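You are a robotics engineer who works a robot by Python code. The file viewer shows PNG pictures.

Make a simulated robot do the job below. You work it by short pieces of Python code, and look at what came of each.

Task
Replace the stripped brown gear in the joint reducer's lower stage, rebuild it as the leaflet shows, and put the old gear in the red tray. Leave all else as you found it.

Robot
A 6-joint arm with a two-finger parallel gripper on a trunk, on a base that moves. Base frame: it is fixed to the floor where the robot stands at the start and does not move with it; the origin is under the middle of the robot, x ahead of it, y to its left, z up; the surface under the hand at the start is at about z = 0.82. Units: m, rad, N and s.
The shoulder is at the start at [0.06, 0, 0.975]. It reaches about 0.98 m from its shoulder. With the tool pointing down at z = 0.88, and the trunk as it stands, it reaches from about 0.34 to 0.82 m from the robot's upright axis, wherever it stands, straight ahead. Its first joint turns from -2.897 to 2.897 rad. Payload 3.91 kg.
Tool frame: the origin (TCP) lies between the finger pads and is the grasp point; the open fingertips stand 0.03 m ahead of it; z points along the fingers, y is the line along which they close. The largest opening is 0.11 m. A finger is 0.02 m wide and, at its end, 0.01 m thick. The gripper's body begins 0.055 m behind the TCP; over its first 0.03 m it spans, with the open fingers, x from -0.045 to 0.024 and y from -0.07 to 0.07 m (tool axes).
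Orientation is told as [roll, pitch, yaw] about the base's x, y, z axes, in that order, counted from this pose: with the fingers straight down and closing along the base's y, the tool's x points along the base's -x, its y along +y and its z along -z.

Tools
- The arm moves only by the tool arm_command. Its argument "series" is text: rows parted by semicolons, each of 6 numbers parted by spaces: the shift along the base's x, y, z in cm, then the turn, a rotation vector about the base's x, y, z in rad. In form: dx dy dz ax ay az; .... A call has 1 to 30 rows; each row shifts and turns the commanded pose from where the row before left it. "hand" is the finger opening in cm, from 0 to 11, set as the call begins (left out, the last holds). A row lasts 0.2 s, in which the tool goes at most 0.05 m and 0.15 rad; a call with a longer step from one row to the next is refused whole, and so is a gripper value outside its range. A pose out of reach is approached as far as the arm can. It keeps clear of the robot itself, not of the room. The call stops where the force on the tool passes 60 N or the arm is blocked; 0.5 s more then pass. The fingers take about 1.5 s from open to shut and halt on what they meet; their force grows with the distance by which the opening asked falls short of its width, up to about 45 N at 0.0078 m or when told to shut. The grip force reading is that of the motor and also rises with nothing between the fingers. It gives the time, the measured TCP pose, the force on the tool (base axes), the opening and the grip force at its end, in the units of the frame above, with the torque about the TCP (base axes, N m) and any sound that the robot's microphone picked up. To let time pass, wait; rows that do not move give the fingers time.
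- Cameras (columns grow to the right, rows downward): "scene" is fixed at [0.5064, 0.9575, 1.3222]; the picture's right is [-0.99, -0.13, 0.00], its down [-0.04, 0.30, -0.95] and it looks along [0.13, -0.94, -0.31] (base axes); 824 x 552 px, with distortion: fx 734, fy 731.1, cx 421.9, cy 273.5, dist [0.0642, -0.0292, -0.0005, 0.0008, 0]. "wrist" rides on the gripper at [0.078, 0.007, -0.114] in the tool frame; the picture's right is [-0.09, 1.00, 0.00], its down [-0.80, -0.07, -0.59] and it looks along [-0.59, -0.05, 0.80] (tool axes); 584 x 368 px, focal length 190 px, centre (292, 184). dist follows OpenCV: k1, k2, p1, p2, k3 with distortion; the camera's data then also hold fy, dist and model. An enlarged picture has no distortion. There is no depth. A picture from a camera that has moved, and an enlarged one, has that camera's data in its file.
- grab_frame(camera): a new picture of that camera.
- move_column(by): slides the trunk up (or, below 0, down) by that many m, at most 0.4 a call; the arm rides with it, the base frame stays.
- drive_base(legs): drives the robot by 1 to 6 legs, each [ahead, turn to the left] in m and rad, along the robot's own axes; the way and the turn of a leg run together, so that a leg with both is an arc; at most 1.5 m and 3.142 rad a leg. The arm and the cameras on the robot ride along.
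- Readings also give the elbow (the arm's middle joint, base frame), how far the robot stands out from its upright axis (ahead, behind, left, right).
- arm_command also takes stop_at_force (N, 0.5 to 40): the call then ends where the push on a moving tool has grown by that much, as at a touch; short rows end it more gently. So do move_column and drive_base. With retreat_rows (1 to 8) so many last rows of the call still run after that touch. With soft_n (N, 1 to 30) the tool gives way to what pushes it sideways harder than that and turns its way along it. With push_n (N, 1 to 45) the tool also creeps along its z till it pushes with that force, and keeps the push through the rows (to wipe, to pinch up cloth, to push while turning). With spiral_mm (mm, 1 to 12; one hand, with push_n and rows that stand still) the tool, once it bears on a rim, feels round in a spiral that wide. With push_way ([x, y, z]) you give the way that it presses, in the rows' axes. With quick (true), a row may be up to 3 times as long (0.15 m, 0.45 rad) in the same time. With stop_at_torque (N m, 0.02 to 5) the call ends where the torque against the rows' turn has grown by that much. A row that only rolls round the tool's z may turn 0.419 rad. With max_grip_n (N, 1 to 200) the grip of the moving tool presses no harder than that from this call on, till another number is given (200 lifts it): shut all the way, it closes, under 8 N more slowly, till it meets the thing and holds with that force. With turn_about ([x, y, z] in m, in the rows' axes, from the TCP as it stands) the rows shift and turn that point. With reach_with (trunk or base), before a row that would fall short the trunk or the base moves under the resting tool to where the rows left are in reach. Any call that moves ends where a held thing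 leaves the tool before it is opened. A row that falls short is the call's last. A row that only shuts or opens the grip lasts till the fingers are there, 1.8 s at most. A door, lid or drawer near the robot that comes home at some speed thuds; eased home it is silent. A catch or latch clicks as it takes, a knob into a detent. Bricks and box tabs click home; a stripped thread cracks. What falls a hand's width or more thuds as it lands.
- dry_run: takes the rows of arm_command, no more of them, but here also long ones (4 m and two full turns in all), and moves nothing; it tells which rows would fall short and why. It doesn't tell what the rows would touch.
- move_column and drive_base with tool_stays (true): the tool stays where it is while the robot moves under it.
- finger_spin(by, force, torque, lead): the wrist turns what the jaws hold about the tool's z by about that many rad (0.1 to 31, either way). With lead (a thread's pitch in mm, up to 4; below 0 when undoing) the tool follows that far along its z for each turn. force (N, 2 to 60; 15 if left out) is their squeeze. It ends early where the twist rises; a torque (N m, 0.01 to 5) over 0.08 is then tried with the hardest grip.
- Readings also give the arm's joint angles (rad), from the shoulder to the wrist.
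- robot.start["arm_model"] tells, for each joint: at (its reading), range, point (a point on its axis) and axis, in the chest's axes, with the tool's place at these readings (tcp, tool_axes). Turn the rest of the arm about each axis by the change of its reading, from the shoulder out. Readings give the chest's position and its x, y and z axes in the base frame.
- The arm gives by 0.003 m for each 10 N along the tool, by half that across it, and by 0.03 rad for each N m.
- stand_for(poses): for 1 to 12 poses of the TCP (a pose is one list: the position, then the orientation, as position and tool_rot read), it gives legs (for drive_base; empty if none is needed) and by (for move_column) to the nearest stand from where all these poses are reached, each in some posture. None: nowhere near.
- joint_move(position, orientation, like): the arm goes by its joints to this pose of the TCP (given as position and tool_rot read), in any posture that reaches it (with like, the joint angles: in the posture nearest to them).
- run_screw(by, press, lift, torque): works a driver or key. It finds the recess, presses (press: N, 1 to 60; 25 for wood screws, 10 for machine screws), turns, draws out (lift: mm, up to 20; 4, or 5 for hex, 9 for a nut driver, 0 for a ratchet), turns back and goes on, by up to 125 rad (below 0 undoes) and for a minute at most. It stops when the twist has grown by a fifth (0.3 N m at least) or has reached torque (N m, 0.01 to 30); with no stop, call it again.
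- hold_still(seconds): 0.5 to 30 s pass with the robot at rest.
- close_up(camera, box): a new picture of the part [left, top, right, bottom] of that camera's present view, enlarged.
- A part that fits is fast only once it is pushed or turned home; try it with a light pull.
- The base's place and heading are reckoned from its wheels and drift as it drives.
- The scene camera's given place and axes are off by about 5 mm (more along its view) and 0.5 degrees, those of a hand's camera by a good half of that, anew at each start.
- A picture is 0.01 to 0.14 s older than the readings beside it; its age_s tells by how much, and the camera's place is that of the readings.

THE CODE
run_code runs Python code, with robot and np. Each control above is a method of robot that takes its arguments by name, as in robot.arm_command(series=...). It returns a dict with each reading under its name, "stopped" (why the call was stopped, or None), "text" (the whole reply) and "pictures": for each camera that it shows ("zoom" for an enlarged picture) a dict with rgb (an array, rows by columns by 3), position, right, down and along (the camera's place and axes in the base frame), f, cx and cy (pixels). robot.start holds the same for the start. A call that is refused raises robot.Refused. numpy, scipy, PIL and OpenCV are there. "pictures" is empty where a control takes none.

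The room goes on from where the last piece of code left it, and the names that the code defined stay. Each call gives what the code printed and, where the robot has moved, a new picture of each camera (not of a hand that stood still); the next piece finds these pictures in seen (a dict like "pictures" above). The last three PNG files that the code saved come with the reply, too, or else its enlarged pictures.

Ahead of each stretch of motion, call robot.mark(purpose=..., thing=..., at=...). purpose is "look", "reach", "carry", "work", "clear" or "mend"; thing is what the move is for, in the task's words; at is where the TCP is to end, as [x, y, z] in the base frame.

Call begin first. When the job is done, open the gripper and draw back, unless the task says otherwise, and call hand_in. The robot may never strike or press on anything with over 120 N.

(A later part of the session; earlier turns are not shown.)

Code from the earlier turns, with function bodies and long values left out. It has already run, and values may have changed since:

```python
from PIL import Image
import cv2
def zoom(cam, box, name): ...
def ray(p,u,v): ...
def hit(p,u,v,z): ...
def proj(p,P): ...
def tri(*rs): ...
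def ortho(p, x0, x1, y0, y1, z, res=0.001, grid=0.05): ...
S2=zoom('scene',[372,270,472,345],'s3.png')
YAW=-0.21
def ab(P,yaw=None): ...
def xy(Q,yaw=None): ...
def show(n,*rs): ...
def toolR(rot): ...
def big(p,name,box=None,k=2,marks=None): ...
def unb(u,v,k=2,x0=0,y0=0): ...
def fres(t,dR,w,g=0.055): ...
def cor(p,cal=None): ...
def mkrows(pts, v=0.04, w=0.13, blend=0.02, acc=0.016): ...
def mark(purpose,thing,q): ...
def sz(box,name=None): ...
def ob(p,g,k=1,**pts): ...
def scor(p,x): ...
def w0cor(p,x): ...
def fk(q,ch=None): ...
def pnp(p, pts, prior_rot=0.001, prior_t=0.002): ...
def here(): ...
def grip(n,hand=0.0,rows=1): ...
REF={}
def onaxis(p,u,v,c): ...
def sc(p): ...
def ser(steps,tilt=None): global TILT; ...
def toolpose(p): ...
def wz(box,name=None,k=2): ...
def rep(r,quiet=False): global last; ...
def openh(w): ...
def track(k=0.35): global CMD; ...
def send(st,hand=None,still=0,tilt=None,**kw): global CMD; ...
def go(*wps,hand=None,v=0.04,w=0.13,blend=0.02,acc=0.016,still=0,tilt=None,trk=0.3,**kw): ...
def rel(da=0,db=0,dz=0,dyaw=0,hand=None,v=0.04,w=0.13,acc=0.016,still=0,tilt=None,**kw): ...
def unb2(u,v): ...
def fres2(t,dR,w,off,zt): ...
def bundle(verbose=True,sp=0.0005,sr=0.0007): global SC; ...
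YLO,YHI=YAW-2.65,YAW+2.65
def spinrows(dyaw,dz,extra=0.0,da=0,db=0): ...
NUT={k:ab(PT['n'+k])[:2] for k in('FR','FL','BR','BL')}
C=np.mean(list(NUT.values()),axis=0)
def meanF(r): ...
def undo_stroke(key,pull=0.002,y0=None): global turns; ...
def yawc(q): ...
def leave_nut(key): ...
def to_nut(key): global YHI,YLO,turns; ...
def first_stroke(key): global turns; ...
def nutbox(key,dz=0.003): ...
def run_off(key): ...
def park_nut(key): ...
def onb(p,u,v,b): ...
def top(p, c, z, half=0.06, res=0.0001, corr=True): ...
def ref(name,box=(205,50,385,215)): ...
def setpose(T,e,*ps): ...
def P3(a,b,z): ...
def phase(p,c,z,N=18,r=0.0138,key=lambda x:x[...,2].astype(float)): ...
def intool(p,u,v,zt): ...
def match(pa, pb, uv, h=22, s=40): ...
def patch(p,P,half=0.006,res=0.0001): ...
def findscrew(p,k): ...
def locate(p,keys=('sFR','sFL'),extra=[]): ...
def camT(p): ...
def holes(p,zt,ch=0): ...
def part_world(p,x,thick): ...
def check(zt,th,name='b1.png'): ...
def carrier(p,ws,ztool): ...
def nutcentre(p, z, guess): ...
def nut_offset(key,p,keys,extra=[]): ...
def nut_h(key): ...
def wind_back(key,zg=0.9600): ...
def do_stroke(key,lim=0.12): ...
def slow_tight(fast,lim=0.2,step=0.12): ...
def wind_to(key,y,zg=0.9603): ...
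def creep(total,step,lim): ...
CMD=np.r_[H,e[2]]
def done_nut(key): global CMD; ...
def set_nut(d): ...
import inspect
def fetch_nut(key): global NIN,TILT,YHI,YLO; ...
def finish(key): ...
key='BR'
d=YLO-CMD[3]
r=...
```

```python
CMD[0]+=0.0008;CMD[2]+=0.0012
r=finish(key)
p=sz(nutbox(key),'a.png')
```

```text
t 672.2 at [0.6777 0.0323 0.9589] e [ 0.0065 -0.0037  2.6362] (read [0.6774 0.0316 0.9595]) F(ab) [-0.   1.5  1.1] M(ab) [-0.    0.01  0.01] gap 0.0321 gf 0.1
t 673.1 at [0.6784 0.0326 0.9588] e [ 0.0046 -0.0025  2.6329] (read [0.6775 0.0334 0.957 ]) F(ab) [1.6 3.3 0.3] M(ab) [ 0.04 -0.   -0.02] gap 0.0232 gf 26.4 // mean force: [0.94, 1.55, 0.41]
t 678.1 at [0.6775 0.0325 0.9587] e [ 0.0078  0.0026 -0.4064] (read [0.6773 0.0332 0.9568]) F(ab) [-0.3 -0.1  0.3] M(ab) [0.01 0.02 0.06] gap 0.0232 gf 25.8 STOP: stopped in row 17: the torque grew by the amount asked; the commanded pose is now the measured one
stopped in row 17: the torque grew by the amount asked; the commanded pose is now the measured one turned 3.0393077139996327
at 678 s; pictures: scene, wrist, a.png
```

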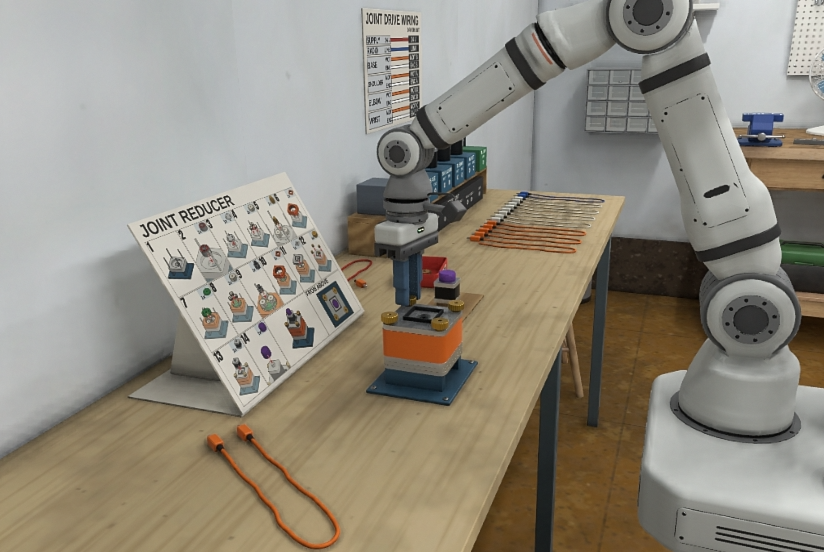

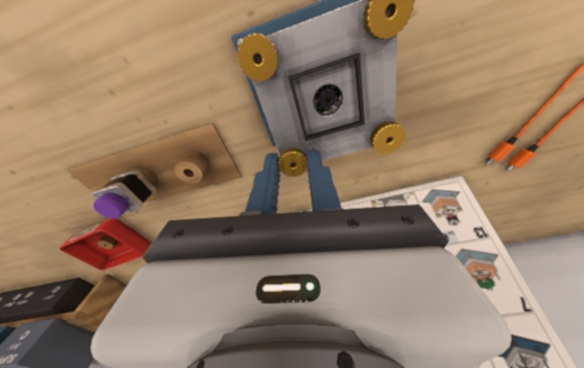

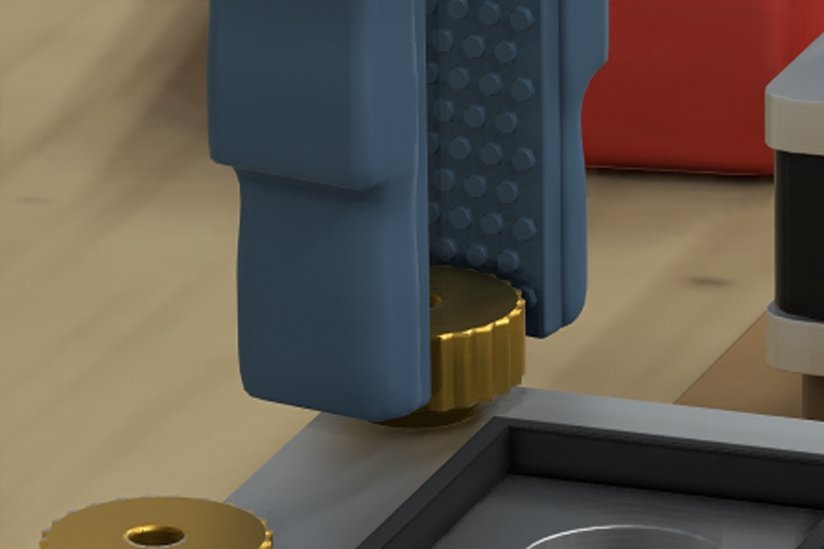

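```python
print('BR top',onaxis(sc(p),416,301,NUT['BR']))
pw=wz([270,45,400,140],'b.png')
print(type(REF['motor_in']),REF.keys())
for k in ['motor_in','motor_park','motor_park_open']:
    x=REF[k];print(k,type(x), (x.keys() if isinstance(x,dict) else [type(y) for y in x]))
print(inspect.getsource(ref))
pl=sz([215,270,365,415],'a.png')
```

```text
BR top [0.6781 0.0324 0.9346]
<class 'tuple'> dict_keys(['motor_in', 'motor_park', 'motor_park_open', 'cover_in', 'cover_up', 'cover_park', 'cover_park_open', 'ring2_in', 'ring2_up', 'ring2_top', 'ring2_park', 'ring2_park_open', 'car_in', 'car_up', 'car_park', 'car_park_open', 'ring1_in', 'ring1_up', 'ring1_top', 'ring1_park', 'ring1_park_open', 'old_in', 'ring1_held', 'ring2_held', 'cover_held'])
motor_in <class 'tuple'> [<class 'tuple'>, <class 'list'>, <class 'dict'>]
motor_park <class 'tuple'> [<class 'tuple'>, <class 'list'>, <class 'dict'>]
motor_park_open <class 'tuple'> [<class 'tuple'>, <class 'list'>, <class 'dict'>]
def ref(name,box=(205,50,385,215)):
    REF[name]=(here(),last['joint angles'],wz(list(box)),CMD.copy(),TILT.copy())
at 678 s; pictures: b.png, a.png
```

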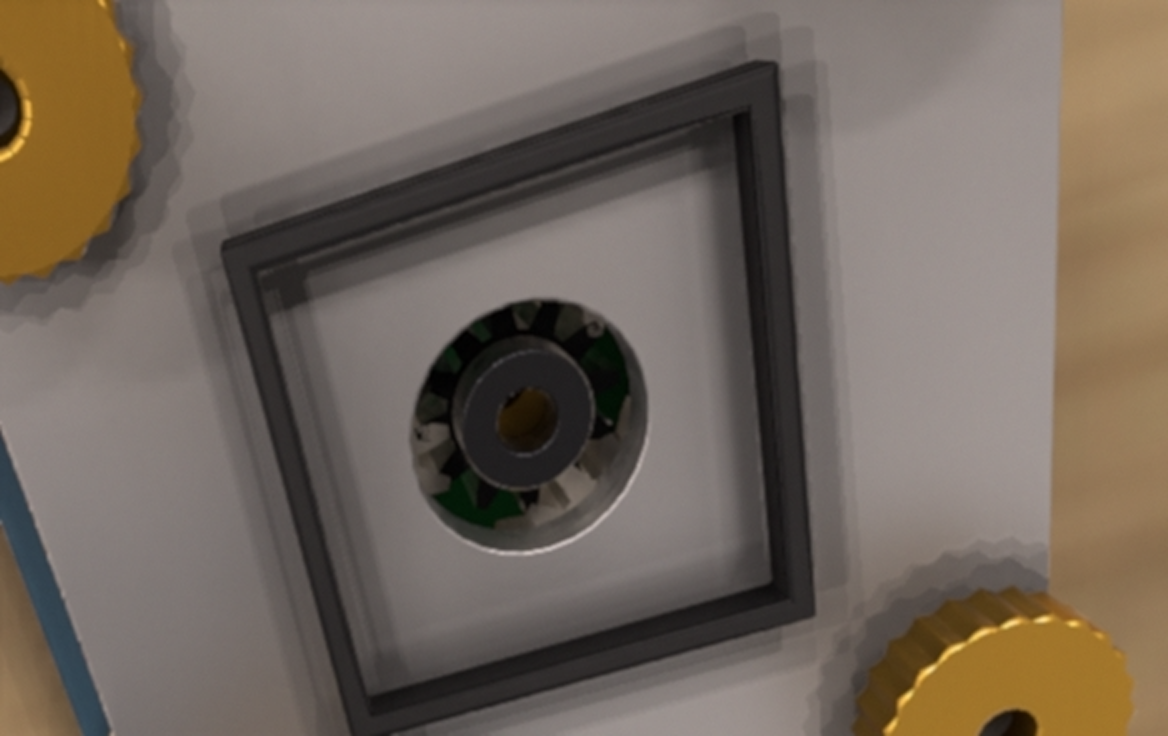

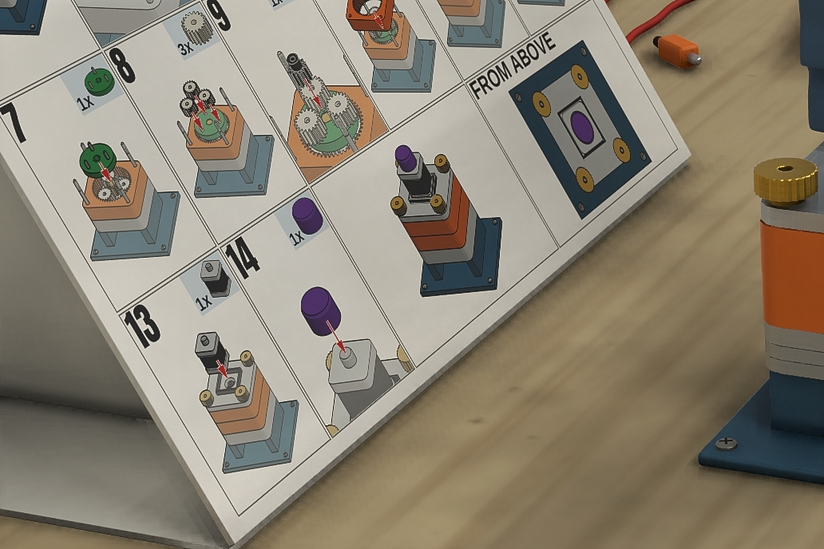

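```python
ims=[]
for k in ['motor_in','motor_park','motor_park_open']:
    print(k,REF[k][0]);ims.append(REF[k][2]['rgb'])
print([i.shape for i in ims])
Image.fromarray(np.hstack(ims)).save('a.png')
# refine this picture's pose from the nuts, then measure the pocket
pf=wz([215,0,430,170],'b.png')
```

```text
motor_in (array([0.642 , 0.0712, 0.9689]), array([ 0.0066,  0.004 , -0.21  ]))
motor_park (array([ 0.6953, -0.2118,  0.8912]), array([-0.0046, -0.0004, -0.2099]))
motor_park_open (array([ 0.6955, -0.2109,  0.8921]), array([-0.0049, -0.0002, -0.2096]))
[(368, 584, 3), (368, 584, 3), (368, 584, 3)]
at 678 s; pictures: a.png, b.png
```

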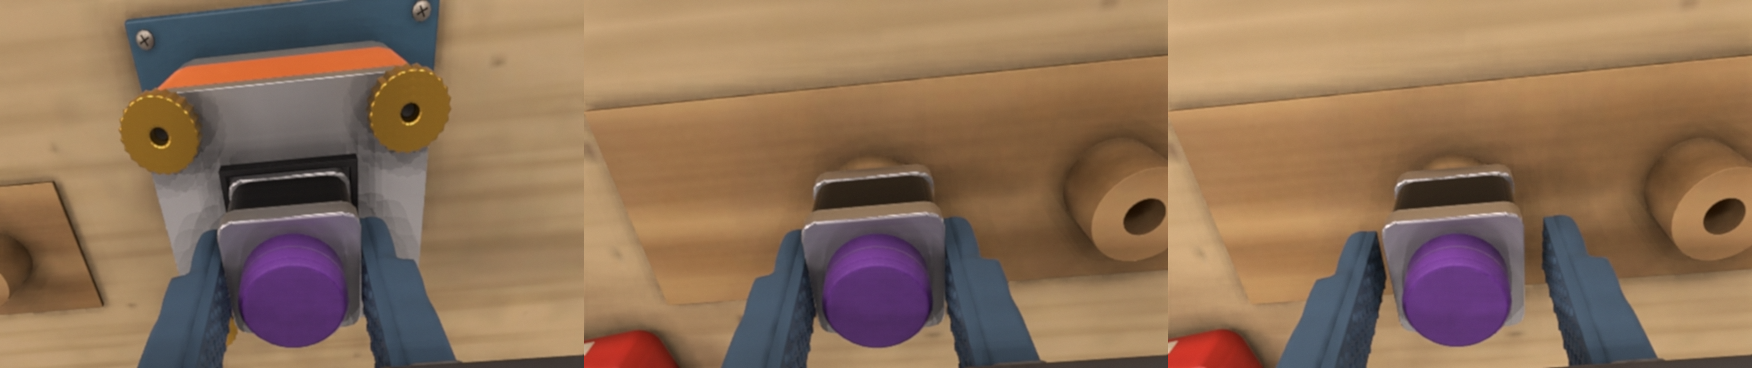

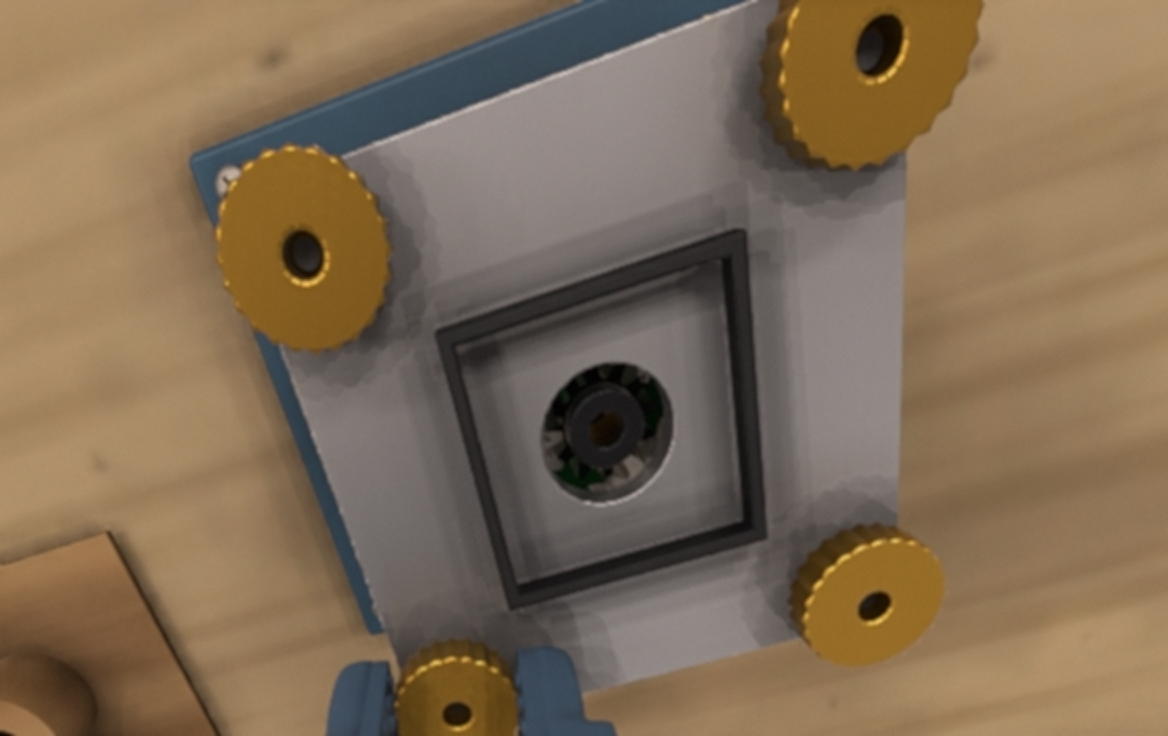

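```python
ex=[(np.r_[xy(NUT[k]),0.9346],unb(*uv)) for k,uv in dict(FR=(304,256),FL=(882,47),BL=(875,606),BR=(458,714)).items()]
T,e=locate(pf,(),ex);setpose(T,e,pw)
for n,uv,z in [('outer',(223,243),0.9273),('outer',(777,63),0.9273),('outer',(814,614),0.9273),('inner',(252,272),0.9273),('inner',(750,108),0.9273),('inner',(790,598),0.9273),('inner',(371,714),0.9273),('bore',(527,420),0.9197),('hub',(526,419),0.9197)]:
    print(n,(ab(hit(pw,*unb(*uv),z))[:2]-C[:2])*1000 if False else (hit(pw,*unb(*uv),z)))
im,f_,g_=top(pw,C[:2],0.9197,half=0.028,res=0.0001);im2,_,_=top(pw,C[:2],0.9273,half=0.028,res=0.0001)
for I in (im,im2):
    c=(I.shape[0]-1)//2;cv2.line(I,(c,0),(c,2*c),(0,255,0),1);cv2.line(I,(0,c),(2*c,c),(0,255,0),1)
Image.fromarray(np.hstack([im,im2])).save('a.png');print(f_(0,0),f_(100,0),f_(0,100))
```

```text
locate [0.6783 0.0323 0.9585] [ 0.0078  0.0024 -0.4065] vs [0.6775 0.0325 0.9587] [] 1.1
outer [ 0.6145 -0.0832  0.9273]
outer [ 0.6247 -0.0372  0.9273]
outer [ 0.6709 -0.047   0.9273]
inner [ 0.6176 -0.082   0.9273]
inner [ 0.6267 -0.0401  0.9273]
inner [ 0.6682 -0.0487  0.9273]
inner [ 0.6592 -0.0905  0.9273]
bore [ 0.6425 -0.065   0.9197]
hub [ 0.6423 -0.065   0.9197]
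[0.6673 0.0997] [0.6673 0.0897] [0.6573 0.0997]
at 678 s; pictures: a.png
```

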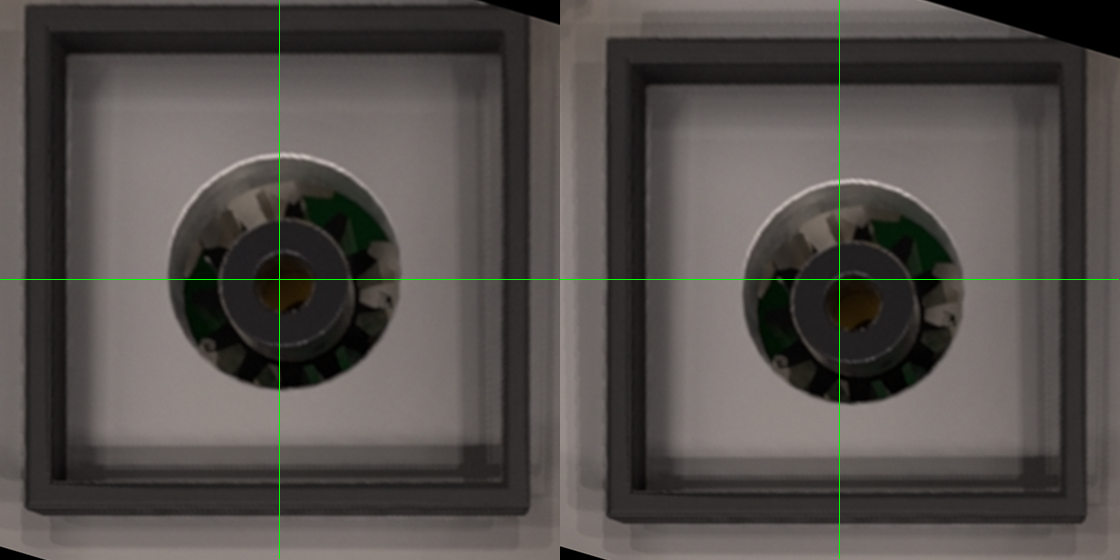

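```python
done_nut('BR')
MP=np.array([0.6953,-0.2115])
H,e=here();tl=np.array([0.001,0.001])-e[:2];tl=np.where(np.abs(tl)>0.005,tl,0)
mark('reach','motor',(*MP,0.8918))
p0=CMD.copy()
go((p0[0],p0[1],0.995,p0[3]+0.02),(*MP,0.985,YAW),(*MP,0.8918,YAW),hand=0.062,blend=0.04,v=0.04,trk=0.5,tilt=tl)
pm=wz([215,60,370,210]);ps=sz([418,258,478,308],'c.png')
Image.fromarray(np.hstack([REF['motor_park_open'][2]['rgb'],pm['rgb']])).save('a.png')
```

```text
t 678.9 at [0.6775 0.0325 0.9586] e [ 0.0079  0.0027 -0.4054] (read [0.6775 0.0333 0.9565]) F(ab) [ 0.5 -0.8  0.9] M(ab) [0.02 0.   0.  ] gap 0.0364 gf 0.0 // mean force: [-0.22, 0.13, 0.39]
t 681.6 at [ 0.6967 -0.2104  0.8915] e [ 0.0028  0.0023 -0.205 ] (read [ 0.6965 -0.21    0.8901]) F(ab) [-0.5 -0.  -0.7] M(ab) [-0.01  0.03  0.  ] gap 0.0623 gf 0.2
at 682 s; pictures: scene, wrist, c.png, a.png
```

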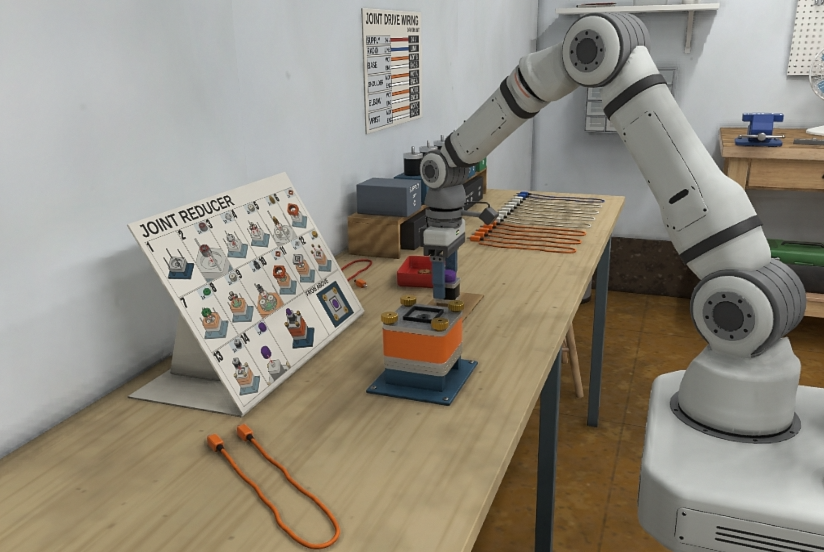

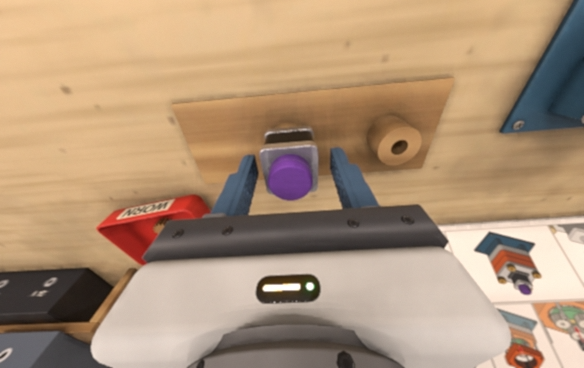

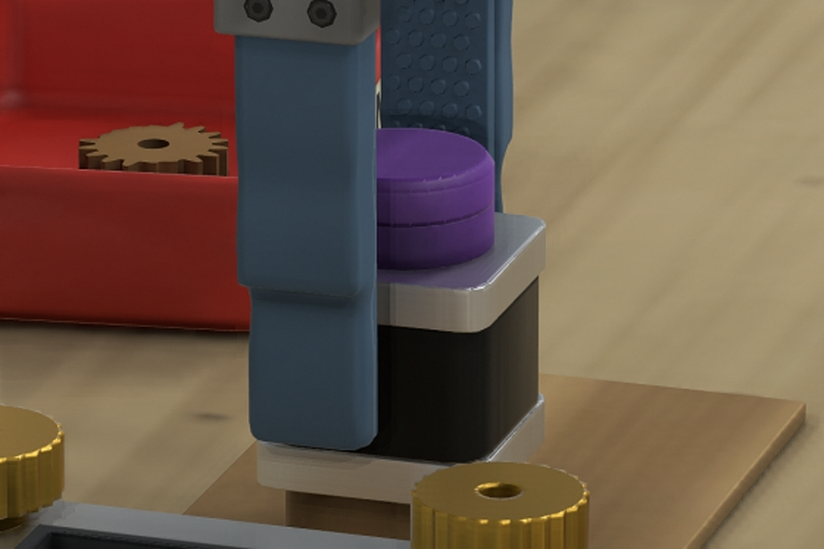

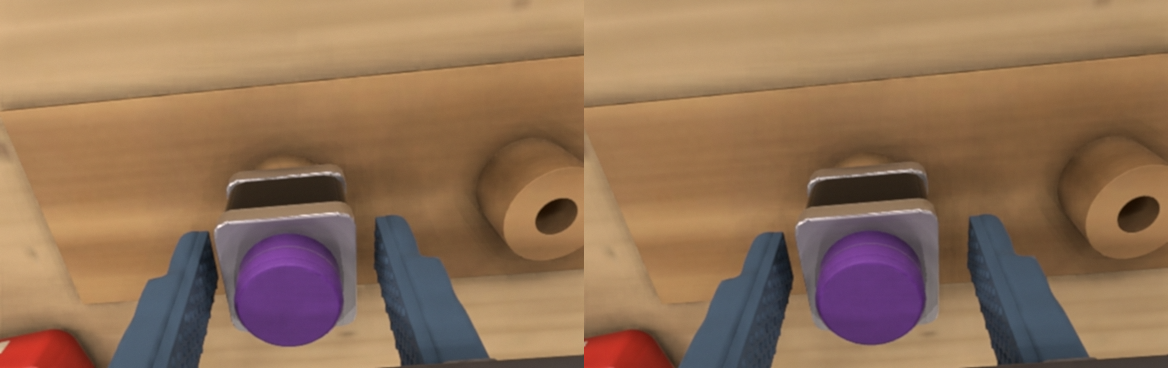

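```python
r=send(np.array([[-0.001,-0.001,0,-0.002]]*2),hand=0.0,max_grip_n=30,still=4)
pm=wz([215,60,370,210]);ps=sz([418,258,478,308],'c.png')
Image.fromarray(np.hstack([REF['motor_in'][2]['rgb'],pm['rgb']])).save('a.png')
```

```text
t 683.3 at [ 0.6937 -0.2131  0.8907] e [ 0.0027  0.0039 -0.2115] (read [ 0.6938 -0.2135  0.8894]) F(ab) [ 0.4 -0.  -0.2] M(ab) [-0.04 -0.03 -0.02] gap 0.0414 gf 26.3 // mean force: [-0.51, -0.14, -0.02]
at 683 s; pictures: scene, wrist, c.png, a.png
```

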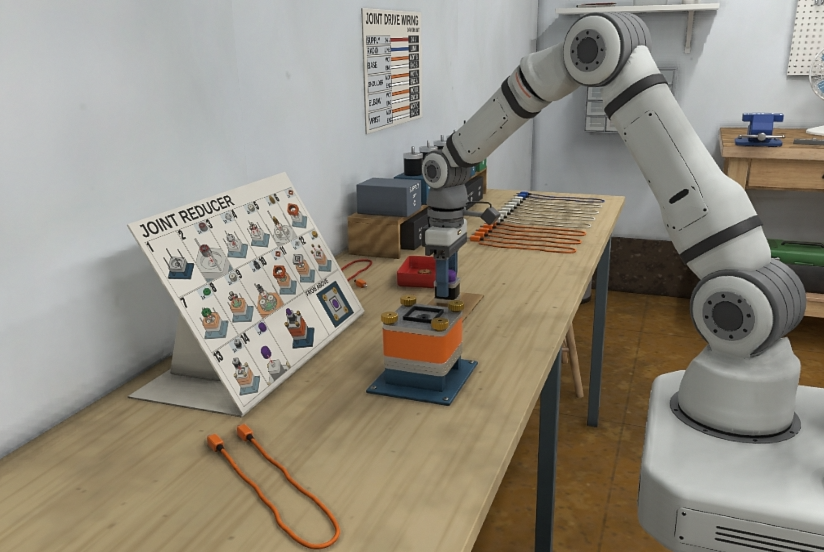

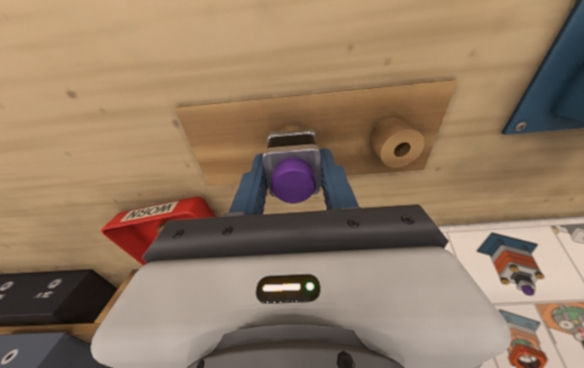

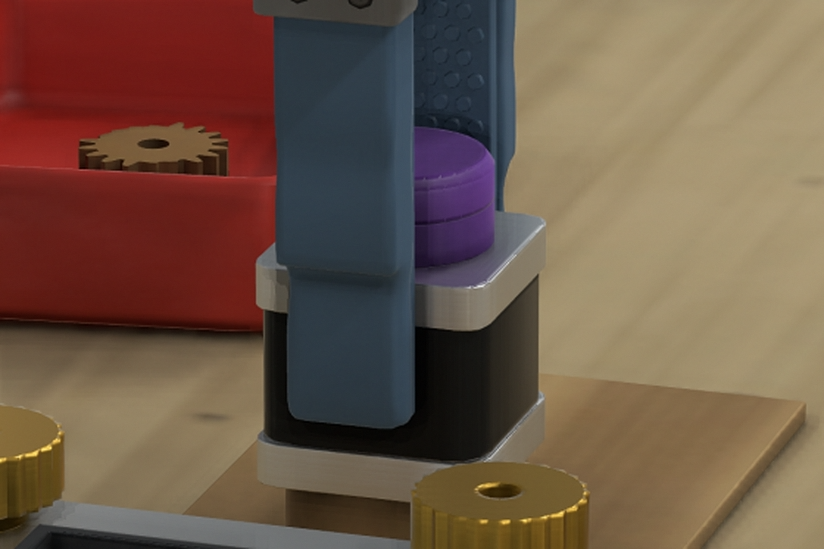

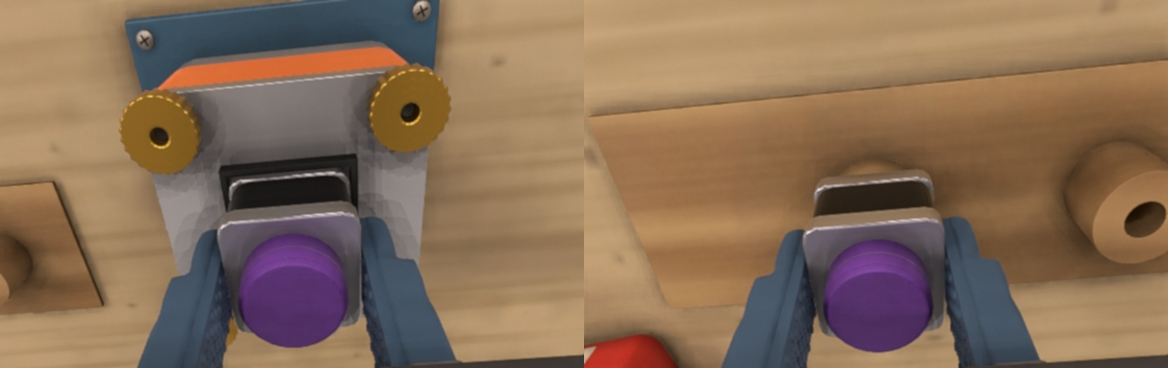

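```python
PM0=pm;H0,e0=here()
TG=np.array([0.6391,0.0710])
mark('carry','motor',(*TG,0.969))
p0=CMD.copy()
go((p0[0],p0[1],1.022,None),(TG[0]+0.0002,TG[1],1.022,YAW),(TG[0]+0.0002,TG[1],0.995,YAW),blend=0.05,v=0.04,trk=0.6)
pm=wz([215,40,370,210],'b.png');ps=sz([394,278,454,328],'c.png')
Image.fromarray(np.hstack([PM0['rgb'],REF['motor_in'][2]['rgb']])).save('a.png')
```

```text
t 686.3 at [0.6387 0.0703 0.9944] e [ 0.0036  0.006  -0.2109] (read [0.6394 0.0688 0.9949]) F(ab) [ 0.1 -1.1 -2.8] M(ab) [-0.01  0.02 -0.02] gap 0.0414 gf 26.0
at 686 s; pictures: scene, wrist, b.png, c.png, a.png
```

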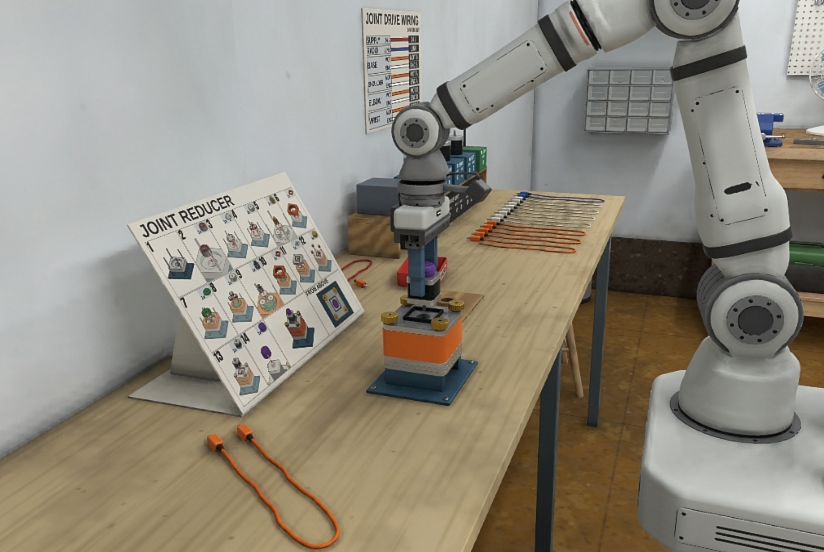

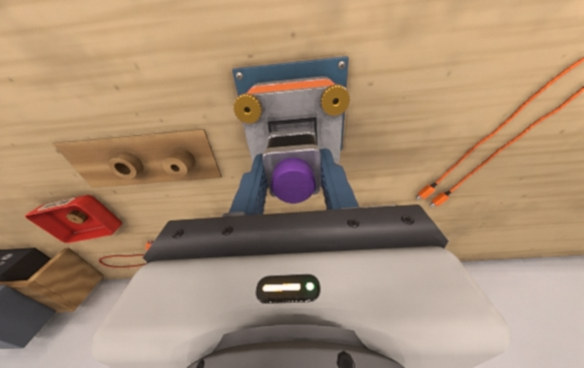

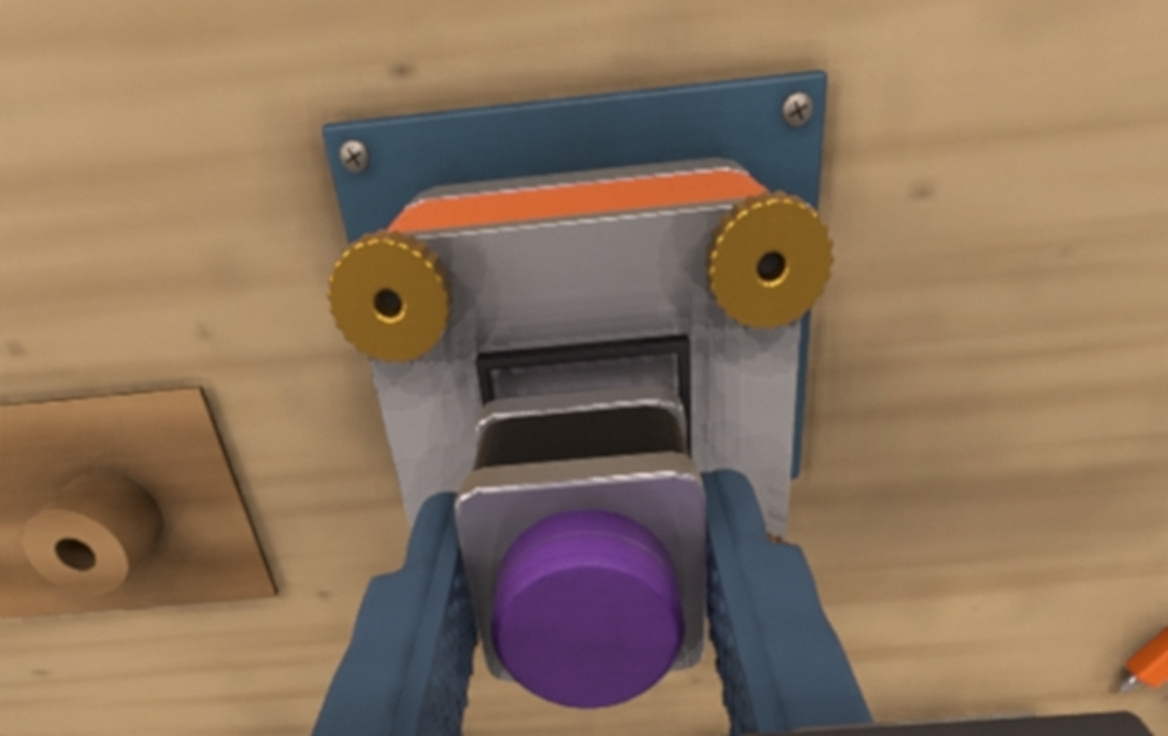

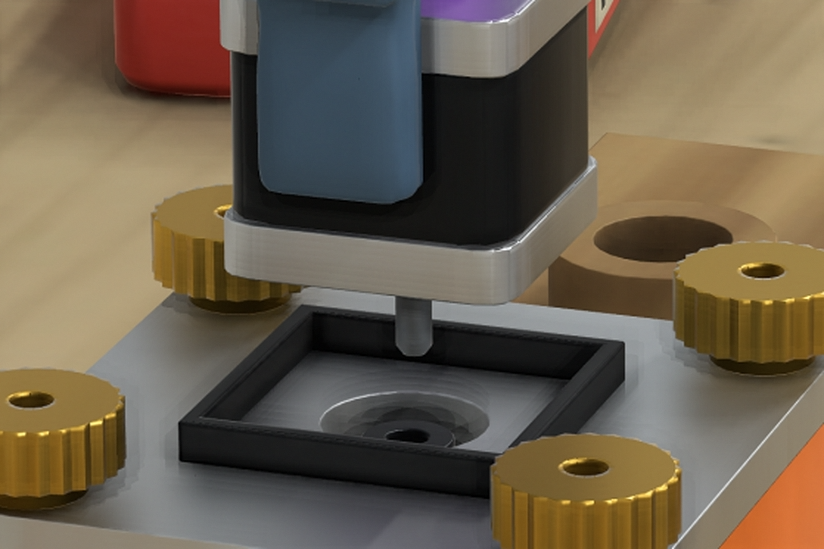

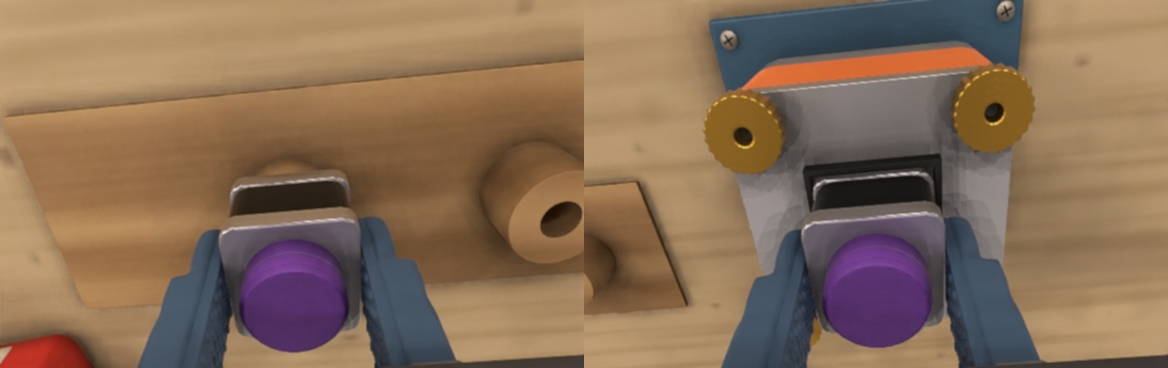

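```python
print('tip',onaxis(sc(ps),413.5,353,TG),'bore',onaxis(sc(ps),408,436,TG))
ex=[(np.r_[xy(NUT[k]),0.9346],unb(*uv)) for k,uv in dict(FR=(389,303),FL=(771,266)).items()]
T,e=locate(pm,('sFR','sFL'),ex)
ims=[]
for z in (0.9273,T[2]-0.0496+0.007,T[2]-0.0496+0.038):
    I,f_,g_=top(pm,TG,z,half=0.028,res=0.0001);c=(I.shape[0]-1)//2
    for o in (-210,0,210):
        cv2.line(I,(c+o,0),(c+o,2*c),(0,255,0),1);cv2.line(I,(0,c+o),(2*c,c+o),(0,255,0),1)
    ims.append(I)
Image.fromarray(np.hstack(ims)).save('a.png')
```

```text
tip [0.6383 0.0707 0.9317] bore [0.6391 0.071  0.9195]
locate [0.6393 0.07   0.9947] [ 0.0035  0.006  -0.2109] vs [0.6387 0.0703 0.9944] [0.99, 0.99] 0.7
at 686 s; pictures: a.png
```

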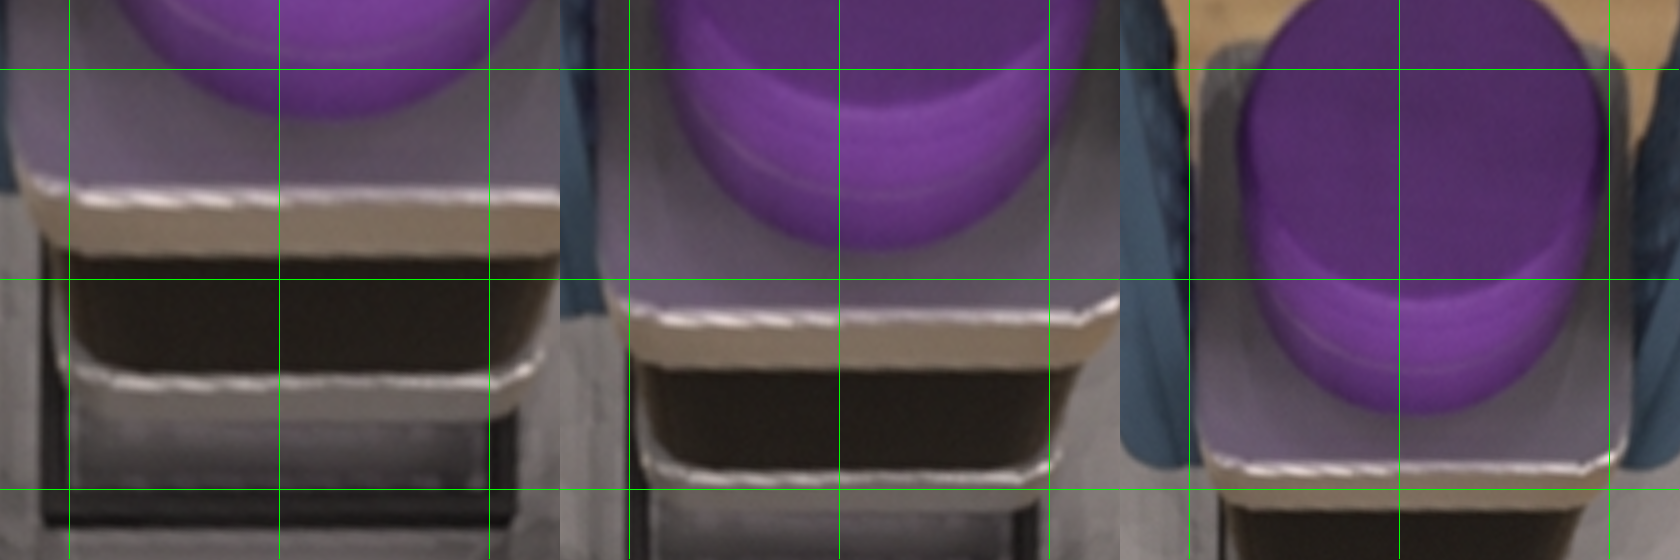

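```python
st=np.array([[0.0003,0.0006,-0.003,0],[0.0002,0.0005,-0.004,0],[0,0,-0.003,0]]+[[0,0,-0.0015,0]]*12)
r=send(st,stop_at_force=6)
pm=wz([215,40,370,210],'b.png');ps=sz([394,278,454,328],'c.png')
```

```text
t 689.6 at [0.6386 0.0713 0.9696] e [ 0.0029 -0.0018 -0.2101] (read [0.639  0.0703 0.97  ]) F(ab) [ 2.8 -0.3  0.1] M(ab) [-0.07 -0.06  0.01] gap 0.0414 gf 26.6
at 690 s; pictures: scene, wrist, b.png, c.png
```

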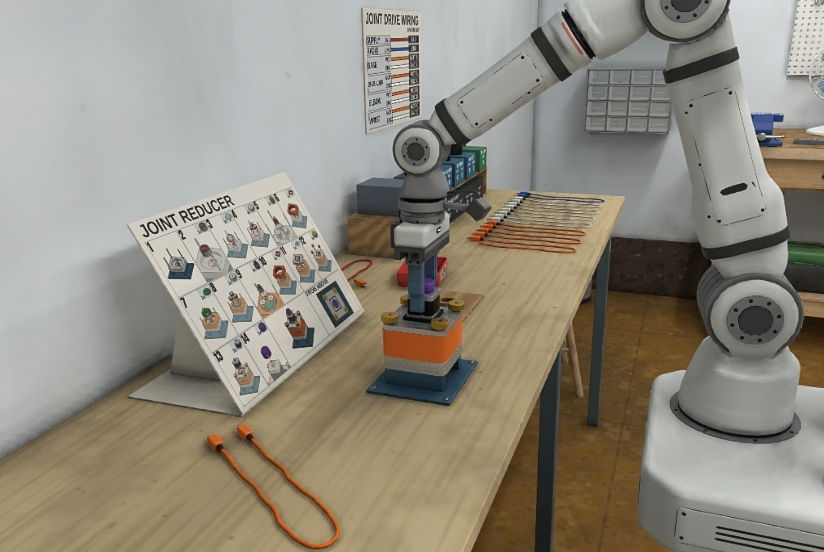

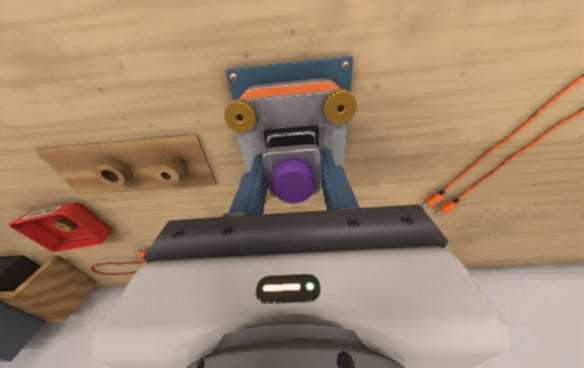

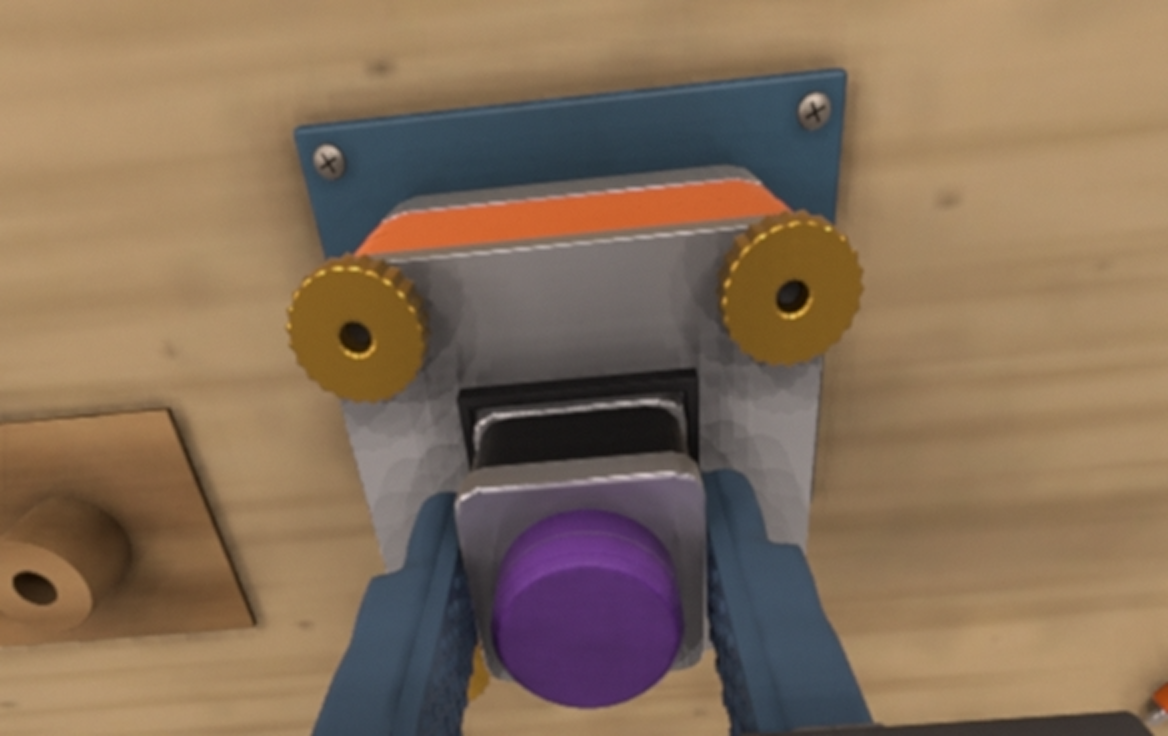

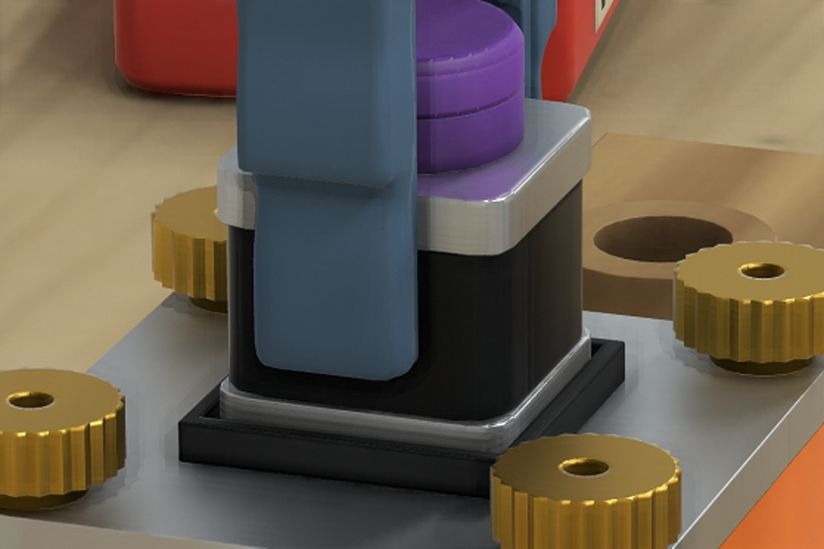

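```python
mark('work','motor',(*TG,0.967))
r=send(np.array([[0,0,-0.001,0]]*9),stop_at_force=18)
print(r['text'][-300:])
ps=sz([372,270,472,345])
S2p=S2 if isinstance(S2,dict) else None
a=S2['rgb'];b=ps['rgb']
Image.fromarray(np.hstack([a[:,200:700],b[:,200:700]])).resize((1500,int(a.shape[0]*1.5)),Image.LANCZOS).save('a.png')
pm=wz([215,40,370,210],'b.png')
```

```text
t 692.1 at [0.6402 0.0714 0.9697] e [ 0.0033 -0.0019 -0.21  ] (read [0.6397 0.0707 0.9677]) F(ab) [-0.2 -0.  -3.4] M(ab) [-0.   -0.04 -0.01] gap 0.0414 gf 26.4 STOP: stopped in row 9: the force on the tool changed by as much as was asked; the commanded pose now lies on the ro // heard: snap
6, 0.263, 0.263]
chest position: [0.1427, -0.007, 0.9749]
chest axes: [[0.978, -0.2084, -0.0002], [0.2084, 0.978, 0.0], [0.0002, 0.0, 1.0]]
heard: snap
stopped in row 9: the force on the tool changed by as much as was asked; the commanded pose now lies on the row's line, as far along as the tool got
at 692 s; pictures: scene, wrist, a.png, b.png
```

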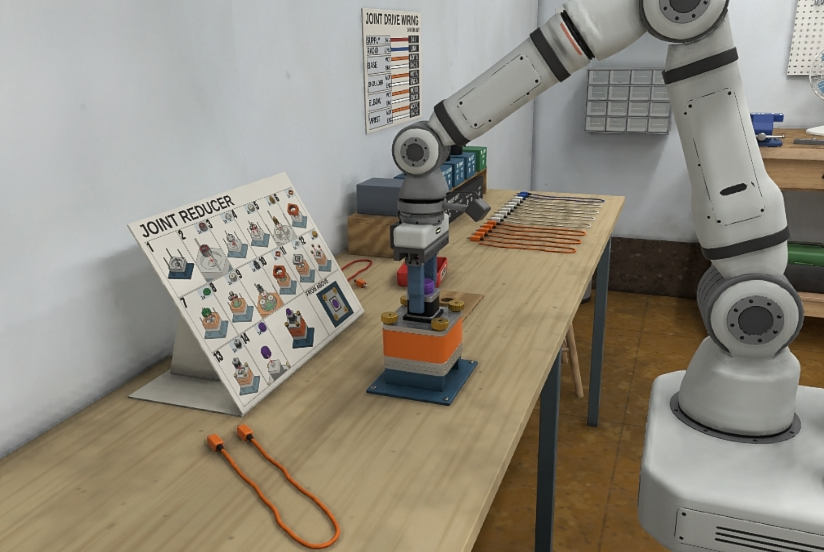

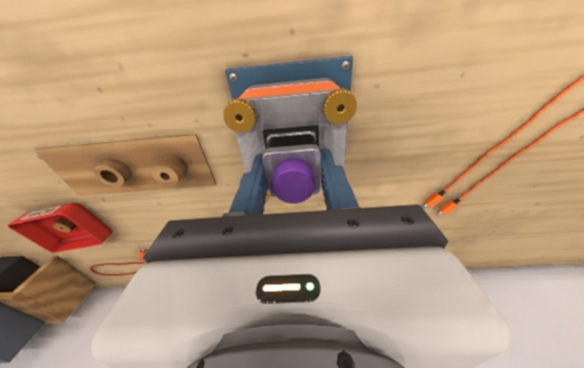

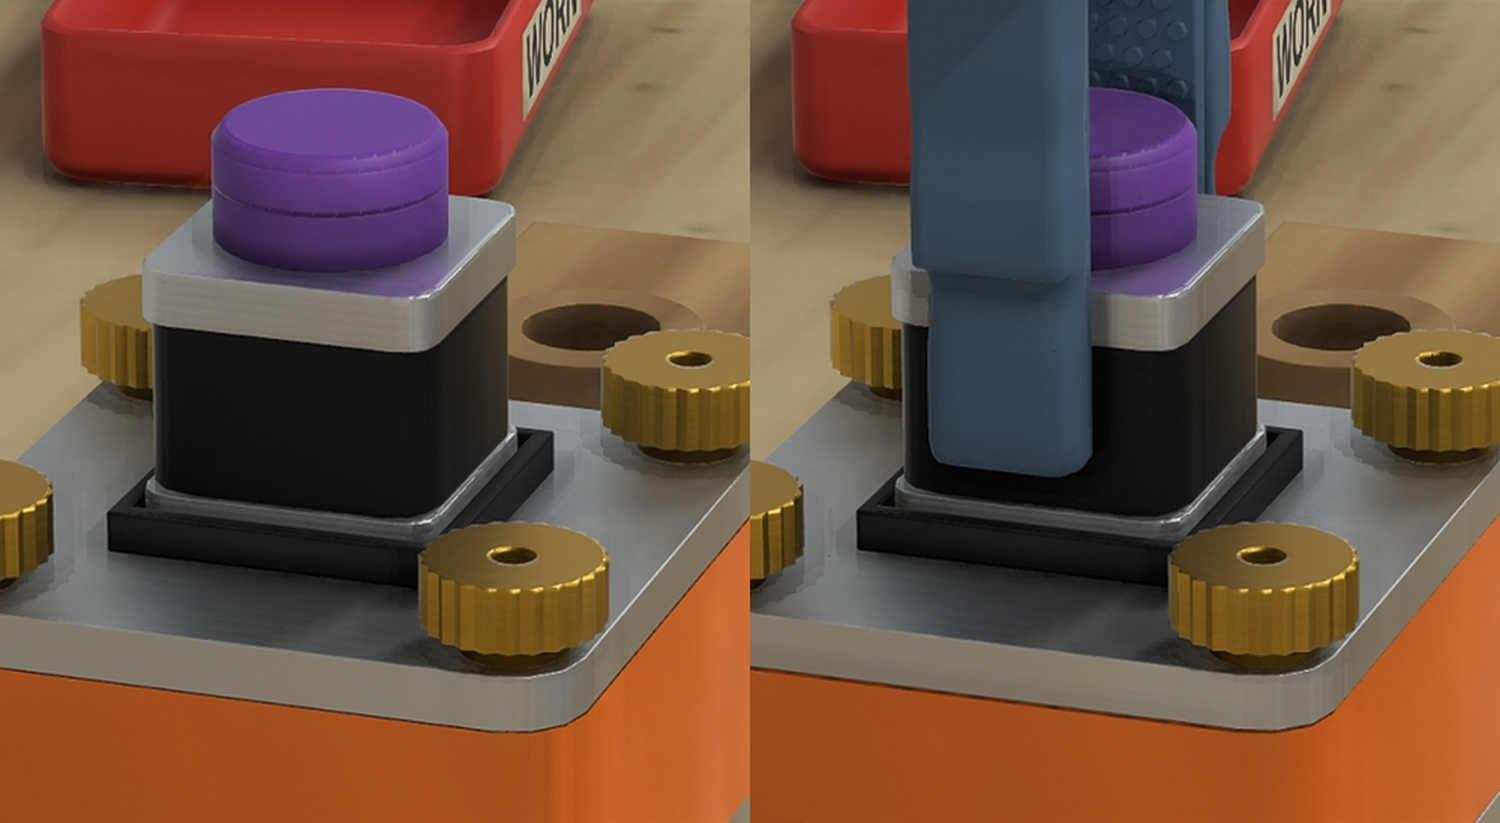

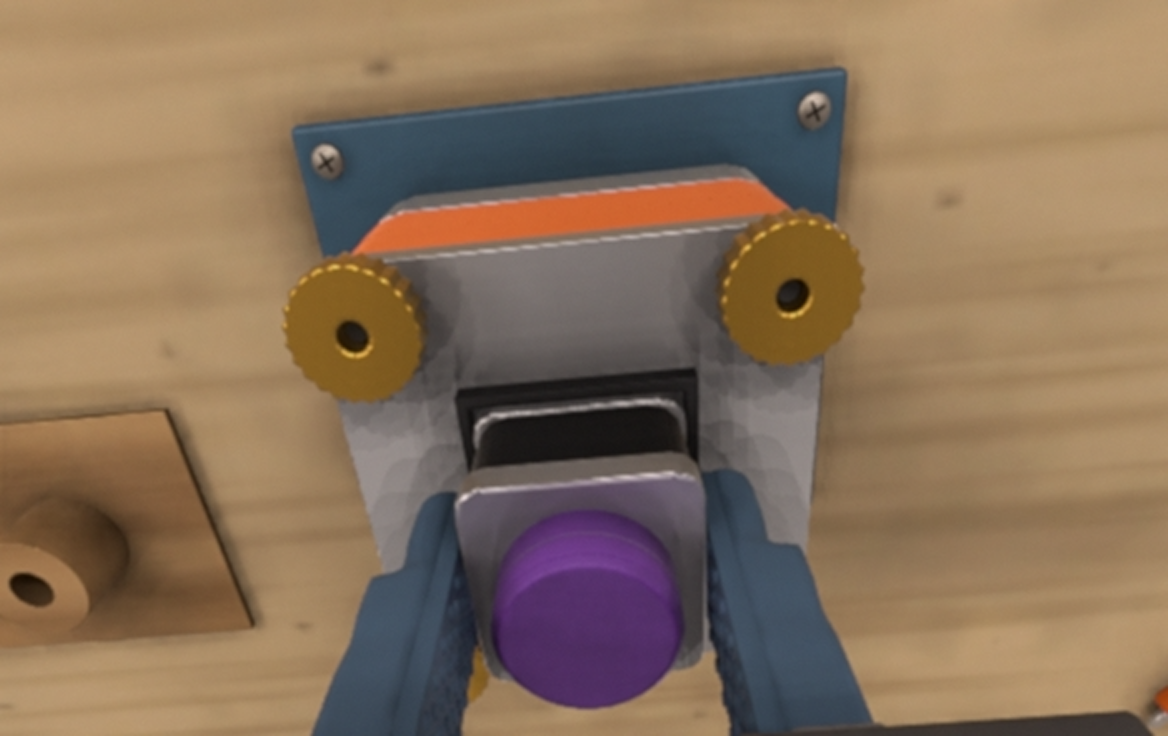

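```python
z0=CMD[2]
r=send(np.array([[0,0,0.0005,0]]*3),still=3)
print(CMD[2]-z0)
ps2=sz([372,270,472,345])
a=S2['rgb'];b=ps2['rgb']
Image.fromarray(np.hstack([a[:,200:700],b[:,200:700]])).resize((1500,int(a.shape[0]*1.5)),Image.LANCZOS).save('a.png')
```

```text
t 693.3 at [0.6397 0.0714 0.9698] e [ 0.0034 -0.002  -0.21  ] (read [0.6397 0.0707 0.9677]) F(ab) [ 2.4  1.  -5.9] M(ab) [ 0.04 -0.05  0.02] gap 0.0414 gf 26.5 // mean force: [2.67, 0.65, -5.58]
0.0014999999999999458
at 693 s; pictures: scene, wrist, a.png
```

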